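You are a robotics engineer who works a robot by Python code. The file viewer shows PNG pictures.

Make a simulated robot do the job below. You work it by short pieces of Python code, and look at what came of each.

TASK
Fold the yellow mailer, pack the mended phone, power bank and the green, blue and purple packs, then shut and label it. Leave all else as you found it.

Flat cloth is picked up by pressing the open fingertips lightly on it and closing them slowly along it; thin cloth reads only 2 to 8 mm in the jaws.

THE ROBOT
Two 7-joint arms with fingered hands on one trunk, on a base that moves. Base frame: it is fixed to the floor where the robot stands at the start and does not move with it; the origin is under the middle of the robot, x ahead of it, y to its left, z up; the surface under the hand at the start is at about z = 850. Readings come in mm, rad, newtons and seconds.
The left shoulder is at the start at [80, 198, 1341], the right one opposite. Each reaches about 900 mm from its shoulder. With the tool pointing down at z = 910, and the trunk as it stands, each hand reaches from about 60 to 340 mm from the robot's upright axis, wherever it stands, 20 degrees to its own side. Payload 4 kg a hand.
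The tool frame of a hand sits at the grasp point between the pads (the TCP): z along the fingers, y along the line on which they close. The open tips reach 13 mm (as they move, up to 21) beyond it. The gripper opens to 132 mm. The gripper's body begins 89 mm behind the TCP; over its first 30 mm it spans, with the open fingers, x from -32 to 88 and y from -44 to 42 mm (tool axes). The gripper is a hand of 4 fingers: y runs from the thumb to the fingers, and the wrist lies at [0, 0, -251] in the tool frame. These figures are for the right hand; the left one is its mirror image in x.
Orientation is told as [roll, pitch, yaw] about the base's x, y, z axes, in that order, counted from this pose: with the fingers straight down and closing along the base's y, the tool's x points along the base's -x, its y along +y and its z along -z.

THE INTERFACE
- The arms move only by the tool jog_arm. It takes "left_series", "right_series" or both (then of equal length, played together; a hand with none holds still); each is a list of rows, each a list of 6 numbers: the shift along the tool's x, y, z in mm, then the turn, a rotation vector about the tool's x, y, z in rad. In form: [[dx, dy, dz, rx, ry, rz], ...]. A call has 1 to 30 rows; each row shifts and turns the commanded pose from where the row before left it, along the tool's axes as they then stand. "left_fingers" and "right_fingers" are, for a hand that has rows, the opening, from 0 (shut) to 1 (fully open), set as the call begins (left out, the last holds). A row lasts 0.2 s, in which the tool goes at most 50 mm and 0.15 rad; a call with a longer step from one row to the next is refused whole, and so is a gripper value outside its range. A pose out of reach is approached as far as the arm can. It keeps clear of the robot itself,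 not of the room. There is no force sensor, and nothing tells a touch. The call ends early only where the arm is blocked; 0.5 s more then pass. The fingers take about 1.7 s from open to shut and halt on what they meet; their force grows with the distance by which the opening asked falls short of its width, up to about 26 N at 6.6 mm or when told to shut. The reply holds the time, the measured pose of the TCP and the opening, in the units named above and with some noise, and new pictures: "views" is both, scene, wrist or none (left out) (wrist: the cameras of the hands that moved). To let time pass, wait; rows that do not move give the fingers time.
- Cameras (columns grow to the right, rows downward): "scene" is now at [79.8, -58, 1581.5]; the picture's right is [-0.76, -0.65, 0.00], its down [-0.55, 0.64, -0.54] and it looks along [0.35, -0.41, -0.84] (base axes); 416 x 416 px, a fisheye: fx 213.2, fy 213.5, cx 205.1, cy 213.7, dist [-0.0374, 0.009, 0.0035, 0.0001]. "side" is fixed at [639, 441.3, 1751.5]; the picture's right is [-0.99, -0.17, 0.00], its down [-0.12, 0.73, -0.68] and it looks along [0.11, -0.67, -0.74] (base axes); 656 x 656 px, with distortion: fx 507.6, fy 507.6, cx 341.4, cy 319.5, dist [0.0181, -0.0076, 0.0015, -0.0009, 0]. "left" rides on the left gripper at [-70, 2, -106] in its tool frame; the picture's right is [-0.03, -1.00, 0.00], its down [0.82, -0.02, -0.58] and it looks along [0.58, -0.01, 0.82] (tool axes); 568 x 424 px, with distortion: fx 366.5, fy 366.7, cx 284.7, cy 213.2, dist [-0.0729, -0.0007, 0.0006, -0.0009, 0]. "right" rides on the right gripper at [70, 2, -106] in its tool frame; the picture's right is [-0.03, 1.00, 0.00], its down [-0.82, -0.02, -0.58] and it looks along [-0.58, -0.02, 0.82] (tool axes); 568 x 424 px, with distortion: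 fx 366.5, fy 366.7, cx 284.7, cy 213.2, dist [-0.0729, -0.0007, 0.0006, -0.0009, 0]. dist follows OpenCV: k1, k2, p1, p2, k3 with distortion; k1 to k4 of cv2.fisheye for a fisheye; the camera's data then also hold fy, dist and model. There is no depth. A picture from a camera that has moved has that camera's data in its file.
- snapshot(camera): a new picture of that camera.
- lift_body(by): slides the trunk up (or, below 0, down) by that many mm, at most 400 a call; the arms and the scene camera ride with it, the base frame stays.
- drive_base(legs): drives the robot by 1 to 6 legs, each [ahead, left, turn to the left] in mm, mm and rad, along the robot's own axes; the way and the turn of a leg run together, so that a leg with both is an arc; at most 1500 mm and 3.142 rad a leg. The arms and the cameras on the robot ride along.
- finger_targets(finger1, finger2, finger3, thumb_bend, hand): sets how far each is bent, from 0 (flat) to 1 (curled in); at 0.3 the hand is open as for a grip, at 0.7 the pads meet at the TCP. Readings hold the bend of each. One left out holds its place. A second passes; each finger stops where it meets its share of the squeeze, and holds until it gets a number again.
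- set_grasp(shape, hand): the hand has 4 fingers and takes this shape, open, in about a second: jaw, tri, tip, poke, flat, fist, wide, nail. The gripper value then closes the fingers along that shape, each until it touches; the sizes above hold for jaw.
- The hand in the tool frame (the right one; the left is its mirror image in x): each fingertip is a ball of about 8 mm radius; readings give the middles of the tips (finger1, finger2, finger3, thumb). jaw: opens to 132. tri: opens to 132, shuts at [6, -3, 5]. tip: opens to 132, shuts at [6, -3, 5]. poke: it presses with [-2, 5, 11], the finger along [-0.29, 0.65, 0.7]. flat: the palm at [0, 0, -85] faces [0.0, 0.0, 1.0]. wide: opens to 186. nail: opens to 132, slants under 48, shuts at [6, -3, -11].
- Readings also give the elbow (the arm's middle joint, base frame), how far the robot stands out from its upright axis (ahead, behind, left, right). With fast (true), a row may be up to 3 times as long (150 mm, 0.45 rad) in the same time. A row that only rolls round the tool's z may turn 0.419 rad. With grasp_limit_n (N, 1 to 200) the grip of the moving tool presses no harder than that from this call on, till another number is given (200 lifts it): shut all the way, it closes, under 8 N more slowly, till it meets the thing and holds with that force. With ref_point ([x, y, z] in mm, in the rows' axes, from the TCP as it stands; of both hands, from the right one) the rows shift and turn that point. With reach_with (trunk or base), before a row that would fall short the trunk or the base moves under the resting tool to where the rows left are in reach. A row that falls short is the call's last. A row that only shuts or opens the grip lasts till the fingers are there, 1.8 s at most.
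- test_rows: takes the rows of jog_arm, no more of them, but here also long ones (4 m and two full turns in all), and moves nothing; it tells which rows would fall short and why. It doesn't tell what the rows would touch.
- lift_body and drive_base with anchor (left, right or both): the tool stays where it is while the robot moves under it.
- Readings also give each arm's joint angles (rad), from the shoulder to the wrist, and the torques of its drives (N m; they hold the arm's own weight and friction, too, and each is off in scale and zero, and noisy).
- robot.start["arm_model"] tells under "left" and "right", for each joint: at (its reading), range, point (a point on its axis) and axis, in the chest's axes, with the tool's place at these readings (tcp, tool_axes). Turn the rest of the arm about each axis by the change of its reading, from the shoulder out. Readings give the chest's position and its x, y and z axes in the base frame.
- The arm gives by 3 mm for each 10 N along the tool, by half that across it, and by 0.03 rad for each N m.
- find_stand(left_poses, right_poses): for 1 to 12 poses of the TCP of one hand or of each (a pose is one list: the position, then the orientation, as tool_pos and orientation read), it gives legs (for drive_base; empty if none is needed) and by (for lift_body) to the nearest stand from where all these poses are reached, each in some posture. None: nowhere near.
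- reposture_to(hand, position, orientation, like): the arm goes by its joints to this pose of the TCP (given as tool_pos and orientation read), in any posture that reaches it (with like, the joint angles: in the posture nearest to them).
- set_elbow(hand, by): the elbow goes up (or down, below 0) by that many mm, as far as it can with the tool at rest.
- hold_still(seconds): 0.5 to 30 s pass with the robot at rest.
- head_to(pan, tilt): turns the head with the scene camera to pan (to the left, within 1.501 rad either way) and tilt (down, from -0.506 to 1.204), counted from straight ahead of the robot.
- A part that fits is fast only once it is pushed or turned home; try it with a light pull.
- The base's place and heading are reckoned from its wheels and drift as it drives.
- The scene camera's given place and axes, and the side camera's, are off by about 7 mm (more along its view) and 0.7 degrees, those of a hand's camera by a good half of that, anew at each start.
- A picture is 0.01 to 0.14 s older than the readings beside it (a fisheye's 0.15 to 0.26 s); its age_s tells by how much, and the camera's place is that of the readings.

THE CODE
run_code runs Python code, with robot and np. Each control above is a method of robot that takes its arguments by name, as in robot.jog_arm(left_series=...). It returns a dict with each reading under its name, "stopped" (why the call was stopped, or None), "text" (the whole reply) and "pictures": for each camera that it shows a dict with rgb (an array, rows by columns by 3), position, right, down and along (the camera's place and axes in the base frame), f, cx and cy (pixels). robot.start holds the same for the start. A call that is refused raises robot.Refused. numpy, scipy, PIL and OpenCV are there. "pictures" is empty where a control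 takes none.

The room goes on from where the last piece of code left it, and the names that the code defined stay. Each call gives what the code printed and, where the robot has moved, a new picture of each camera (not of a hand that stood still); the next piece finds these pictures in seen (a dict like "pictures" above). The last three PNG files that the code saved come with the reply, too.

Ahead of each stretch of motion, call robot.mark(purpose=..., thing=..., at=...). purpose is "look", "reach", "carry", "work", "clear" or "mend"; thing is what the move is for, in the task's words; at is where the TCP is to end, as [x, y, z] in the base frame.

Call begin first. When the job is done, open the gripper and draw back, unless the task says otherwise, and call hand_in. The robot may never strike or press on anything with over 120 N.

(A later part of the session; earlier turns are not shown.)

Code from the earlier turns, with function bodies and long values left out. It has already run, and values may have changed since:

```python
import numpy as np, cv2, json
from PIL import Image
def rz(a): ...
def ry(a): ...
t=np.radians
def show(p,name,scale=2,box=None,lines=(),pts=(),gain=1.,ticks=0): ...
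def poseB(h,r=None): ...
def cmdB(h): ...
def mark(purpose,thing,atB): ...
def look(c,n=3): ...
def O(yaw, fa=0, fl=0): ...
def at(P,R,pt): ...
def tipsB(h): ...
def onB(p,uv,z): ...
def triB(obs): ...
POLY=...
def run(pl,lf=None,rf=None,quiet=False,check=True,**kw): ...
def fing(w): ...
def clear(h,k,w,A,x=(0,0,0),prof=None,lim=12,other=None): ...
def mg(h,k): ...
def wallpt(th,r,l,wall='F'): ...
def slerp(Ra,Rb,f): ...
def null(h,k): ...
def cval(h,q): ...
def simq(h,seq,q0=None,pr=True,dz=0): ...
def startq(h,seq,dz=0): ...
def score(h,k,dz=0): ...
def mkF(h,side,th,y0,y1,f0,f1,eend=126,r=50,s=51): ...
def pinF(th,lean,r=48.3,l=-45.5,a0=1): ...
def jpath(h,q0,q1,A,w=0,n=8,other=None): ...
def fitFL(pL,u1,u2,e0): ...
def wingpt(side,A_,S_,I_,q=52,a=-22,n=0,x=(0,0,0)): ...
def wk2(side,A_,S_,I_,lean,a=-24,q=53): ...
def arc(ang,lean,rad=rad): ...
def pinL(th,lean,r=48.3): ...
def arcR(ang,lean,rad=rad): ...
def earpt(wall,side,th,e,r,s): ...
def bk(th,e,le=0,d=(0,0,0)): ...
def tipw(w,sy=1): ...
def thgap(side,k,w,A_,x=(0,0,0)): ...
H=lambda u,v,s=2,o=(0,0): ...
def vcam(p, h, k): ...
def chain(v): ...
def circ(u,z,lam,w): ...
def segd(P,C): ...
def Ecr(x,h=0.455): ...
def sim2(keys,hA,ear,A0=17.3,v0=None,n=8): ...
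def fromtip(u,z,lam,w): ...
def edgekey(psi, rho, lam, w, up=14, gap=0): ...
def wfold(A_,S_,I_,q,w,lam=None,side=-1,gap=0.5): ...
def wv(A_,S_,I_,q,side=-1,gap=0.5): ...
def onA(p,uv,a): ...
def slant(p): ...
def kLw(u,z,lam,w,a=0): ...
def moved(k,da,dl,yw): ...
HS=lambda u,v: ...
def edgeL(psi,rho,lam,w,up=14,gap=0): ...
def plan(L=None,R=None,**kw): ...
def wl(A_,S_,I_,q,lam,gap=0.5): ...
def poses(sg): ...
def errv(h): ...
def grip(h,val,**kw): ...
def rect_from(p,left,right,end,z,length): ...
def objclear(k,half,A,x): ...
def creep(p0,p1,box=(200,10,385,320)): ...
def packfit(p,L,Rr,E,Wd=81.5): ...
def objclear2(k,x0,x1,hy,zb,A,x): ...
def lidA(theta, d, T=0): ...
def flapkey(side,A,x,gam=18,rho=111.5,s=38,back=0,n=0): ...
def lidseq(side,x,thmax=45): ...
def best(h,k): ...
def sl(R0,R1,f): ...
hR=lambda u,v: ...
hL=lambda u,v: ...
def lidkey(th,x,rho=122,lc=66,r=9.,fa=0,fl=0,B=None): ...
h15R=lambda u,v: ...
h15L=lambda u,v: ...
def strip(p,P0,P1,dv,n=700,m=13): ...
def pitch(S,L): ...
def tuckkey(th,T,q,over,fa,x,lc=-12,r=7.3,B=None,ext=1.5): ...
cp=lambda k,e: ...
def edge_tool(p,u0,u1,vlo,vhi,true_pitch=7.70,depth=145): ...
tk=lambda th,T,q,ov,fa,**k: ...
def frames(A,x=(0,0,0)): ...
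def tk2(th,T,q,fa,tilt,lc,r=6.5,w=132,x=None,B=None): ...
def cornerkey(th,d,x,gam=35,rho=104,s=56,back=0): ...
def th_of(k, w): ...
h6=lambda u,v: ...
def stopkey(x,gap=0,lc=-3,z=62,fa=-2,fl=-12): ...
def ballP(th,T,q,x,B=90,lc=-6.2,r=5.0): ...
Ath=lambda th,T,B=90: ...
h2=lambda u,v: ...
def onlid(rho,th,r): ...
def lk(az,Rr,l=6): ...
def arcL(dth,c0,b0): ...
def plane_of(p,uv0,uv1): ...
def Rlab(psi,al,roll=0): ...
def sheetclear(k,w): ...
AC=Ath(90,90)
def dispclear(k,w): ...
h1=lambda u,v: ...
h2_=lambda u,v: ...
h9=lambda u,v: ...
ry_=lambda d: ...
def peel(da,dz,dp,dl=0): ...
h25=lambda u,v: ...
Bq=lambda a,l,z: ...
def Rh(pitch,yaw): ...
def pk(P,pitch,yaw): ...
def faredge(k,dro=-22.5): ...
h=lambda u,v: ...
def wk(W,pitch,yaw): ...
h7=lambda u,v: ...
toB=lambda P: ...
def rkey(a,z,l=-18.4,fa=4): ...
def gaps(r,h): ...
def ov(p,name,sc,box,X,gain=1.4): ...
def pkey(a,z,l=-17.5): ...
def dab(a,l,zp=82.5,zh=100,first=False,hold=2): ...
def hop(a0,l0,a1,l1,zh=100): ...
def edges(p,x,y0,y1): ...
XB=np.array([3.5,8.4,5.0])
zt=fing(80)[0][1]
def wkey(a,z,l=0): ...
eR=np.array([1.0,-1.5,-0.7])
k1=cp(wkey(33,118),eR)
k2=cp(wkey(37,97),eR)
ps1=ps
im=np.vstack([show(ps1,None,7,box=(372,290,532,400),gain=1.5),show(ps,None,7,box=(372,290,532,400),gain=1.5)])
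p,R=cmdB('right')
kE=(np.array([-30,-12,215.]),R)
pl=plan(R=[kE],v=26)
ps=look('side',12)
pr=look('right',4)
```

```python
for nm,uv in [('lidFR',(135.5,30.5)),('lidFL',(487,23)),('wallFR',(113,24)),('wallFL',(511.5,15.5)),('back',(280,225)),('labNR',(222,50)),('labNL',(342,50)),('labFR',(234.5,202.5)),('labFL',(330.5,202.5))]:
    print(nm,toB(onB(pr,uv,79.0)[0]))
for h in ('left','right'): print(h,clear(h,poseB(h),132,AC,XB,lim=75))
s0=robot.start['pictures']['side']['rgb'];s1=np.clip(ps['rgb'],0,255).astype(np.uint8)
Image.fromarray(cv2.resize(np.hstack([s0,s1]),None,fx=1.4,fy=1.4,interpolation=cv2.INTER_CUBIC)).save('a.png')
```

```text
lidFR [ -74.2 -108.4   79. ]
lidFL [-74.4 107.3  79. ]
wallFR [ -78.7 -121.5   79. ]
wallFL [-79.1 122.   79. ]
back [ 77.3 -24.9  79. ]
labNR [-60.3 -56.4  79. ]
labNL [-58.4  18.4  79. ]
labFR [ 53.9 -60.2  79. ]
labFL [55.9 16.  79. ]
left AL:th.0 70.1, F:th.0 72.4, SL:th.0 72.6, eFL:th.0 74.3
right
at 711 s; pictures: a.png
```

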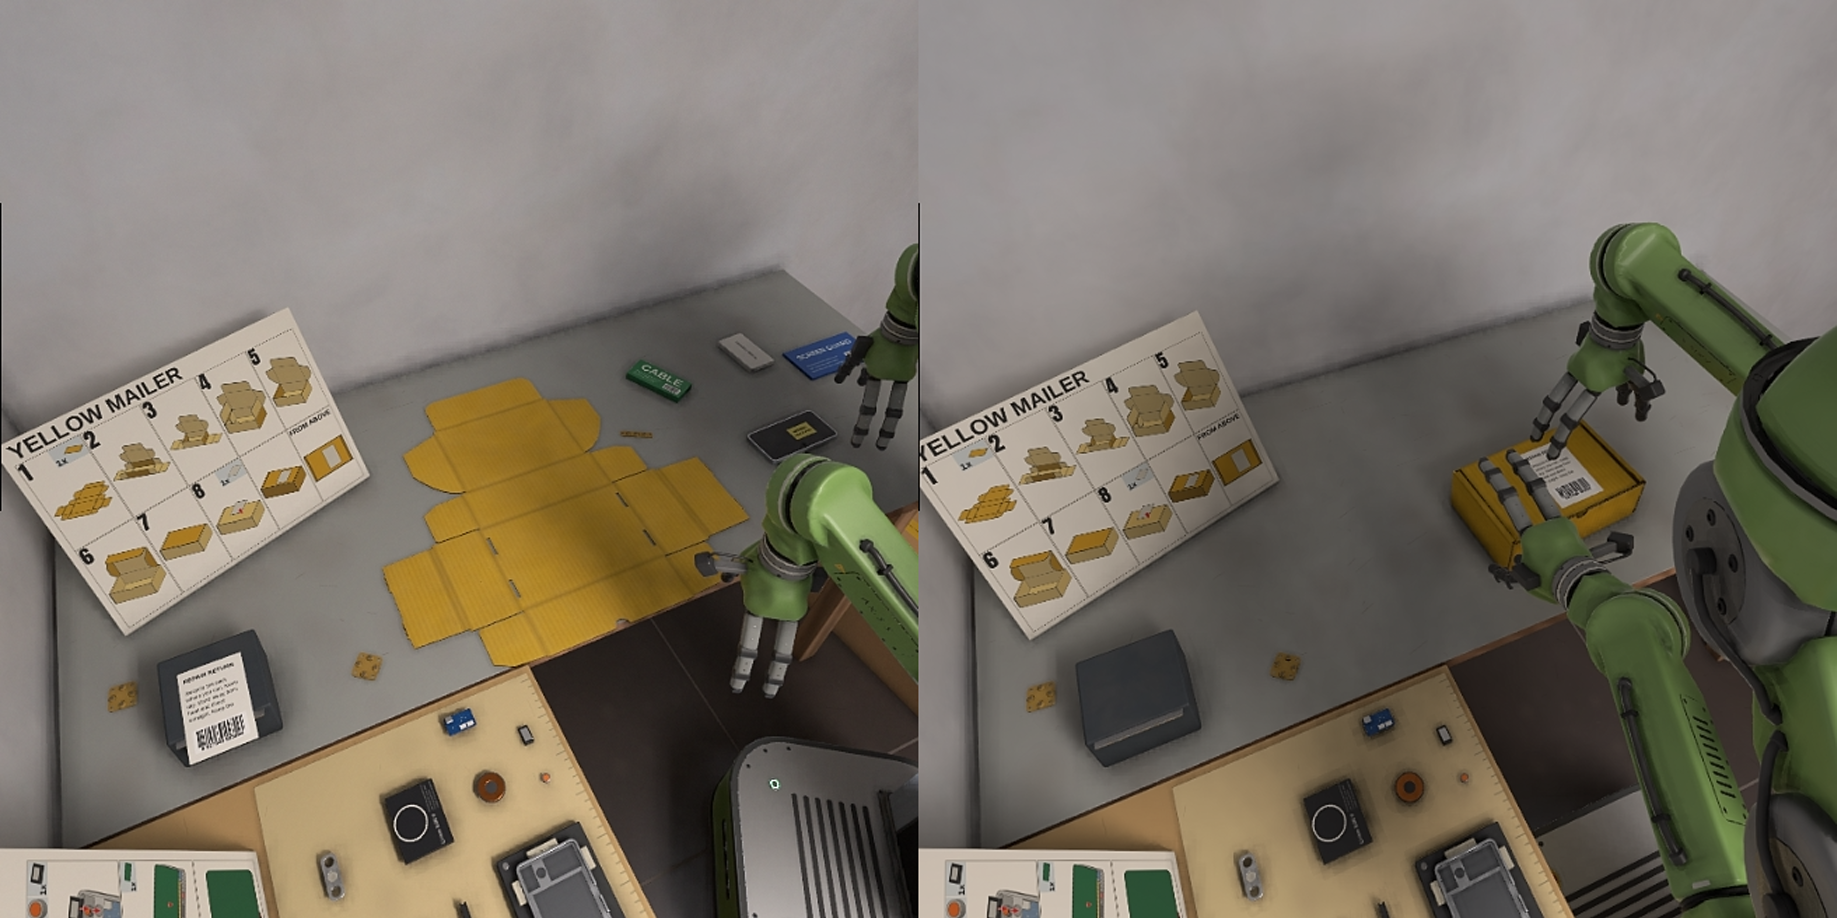

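Request:
hand_in()

```text
Handed in.
```

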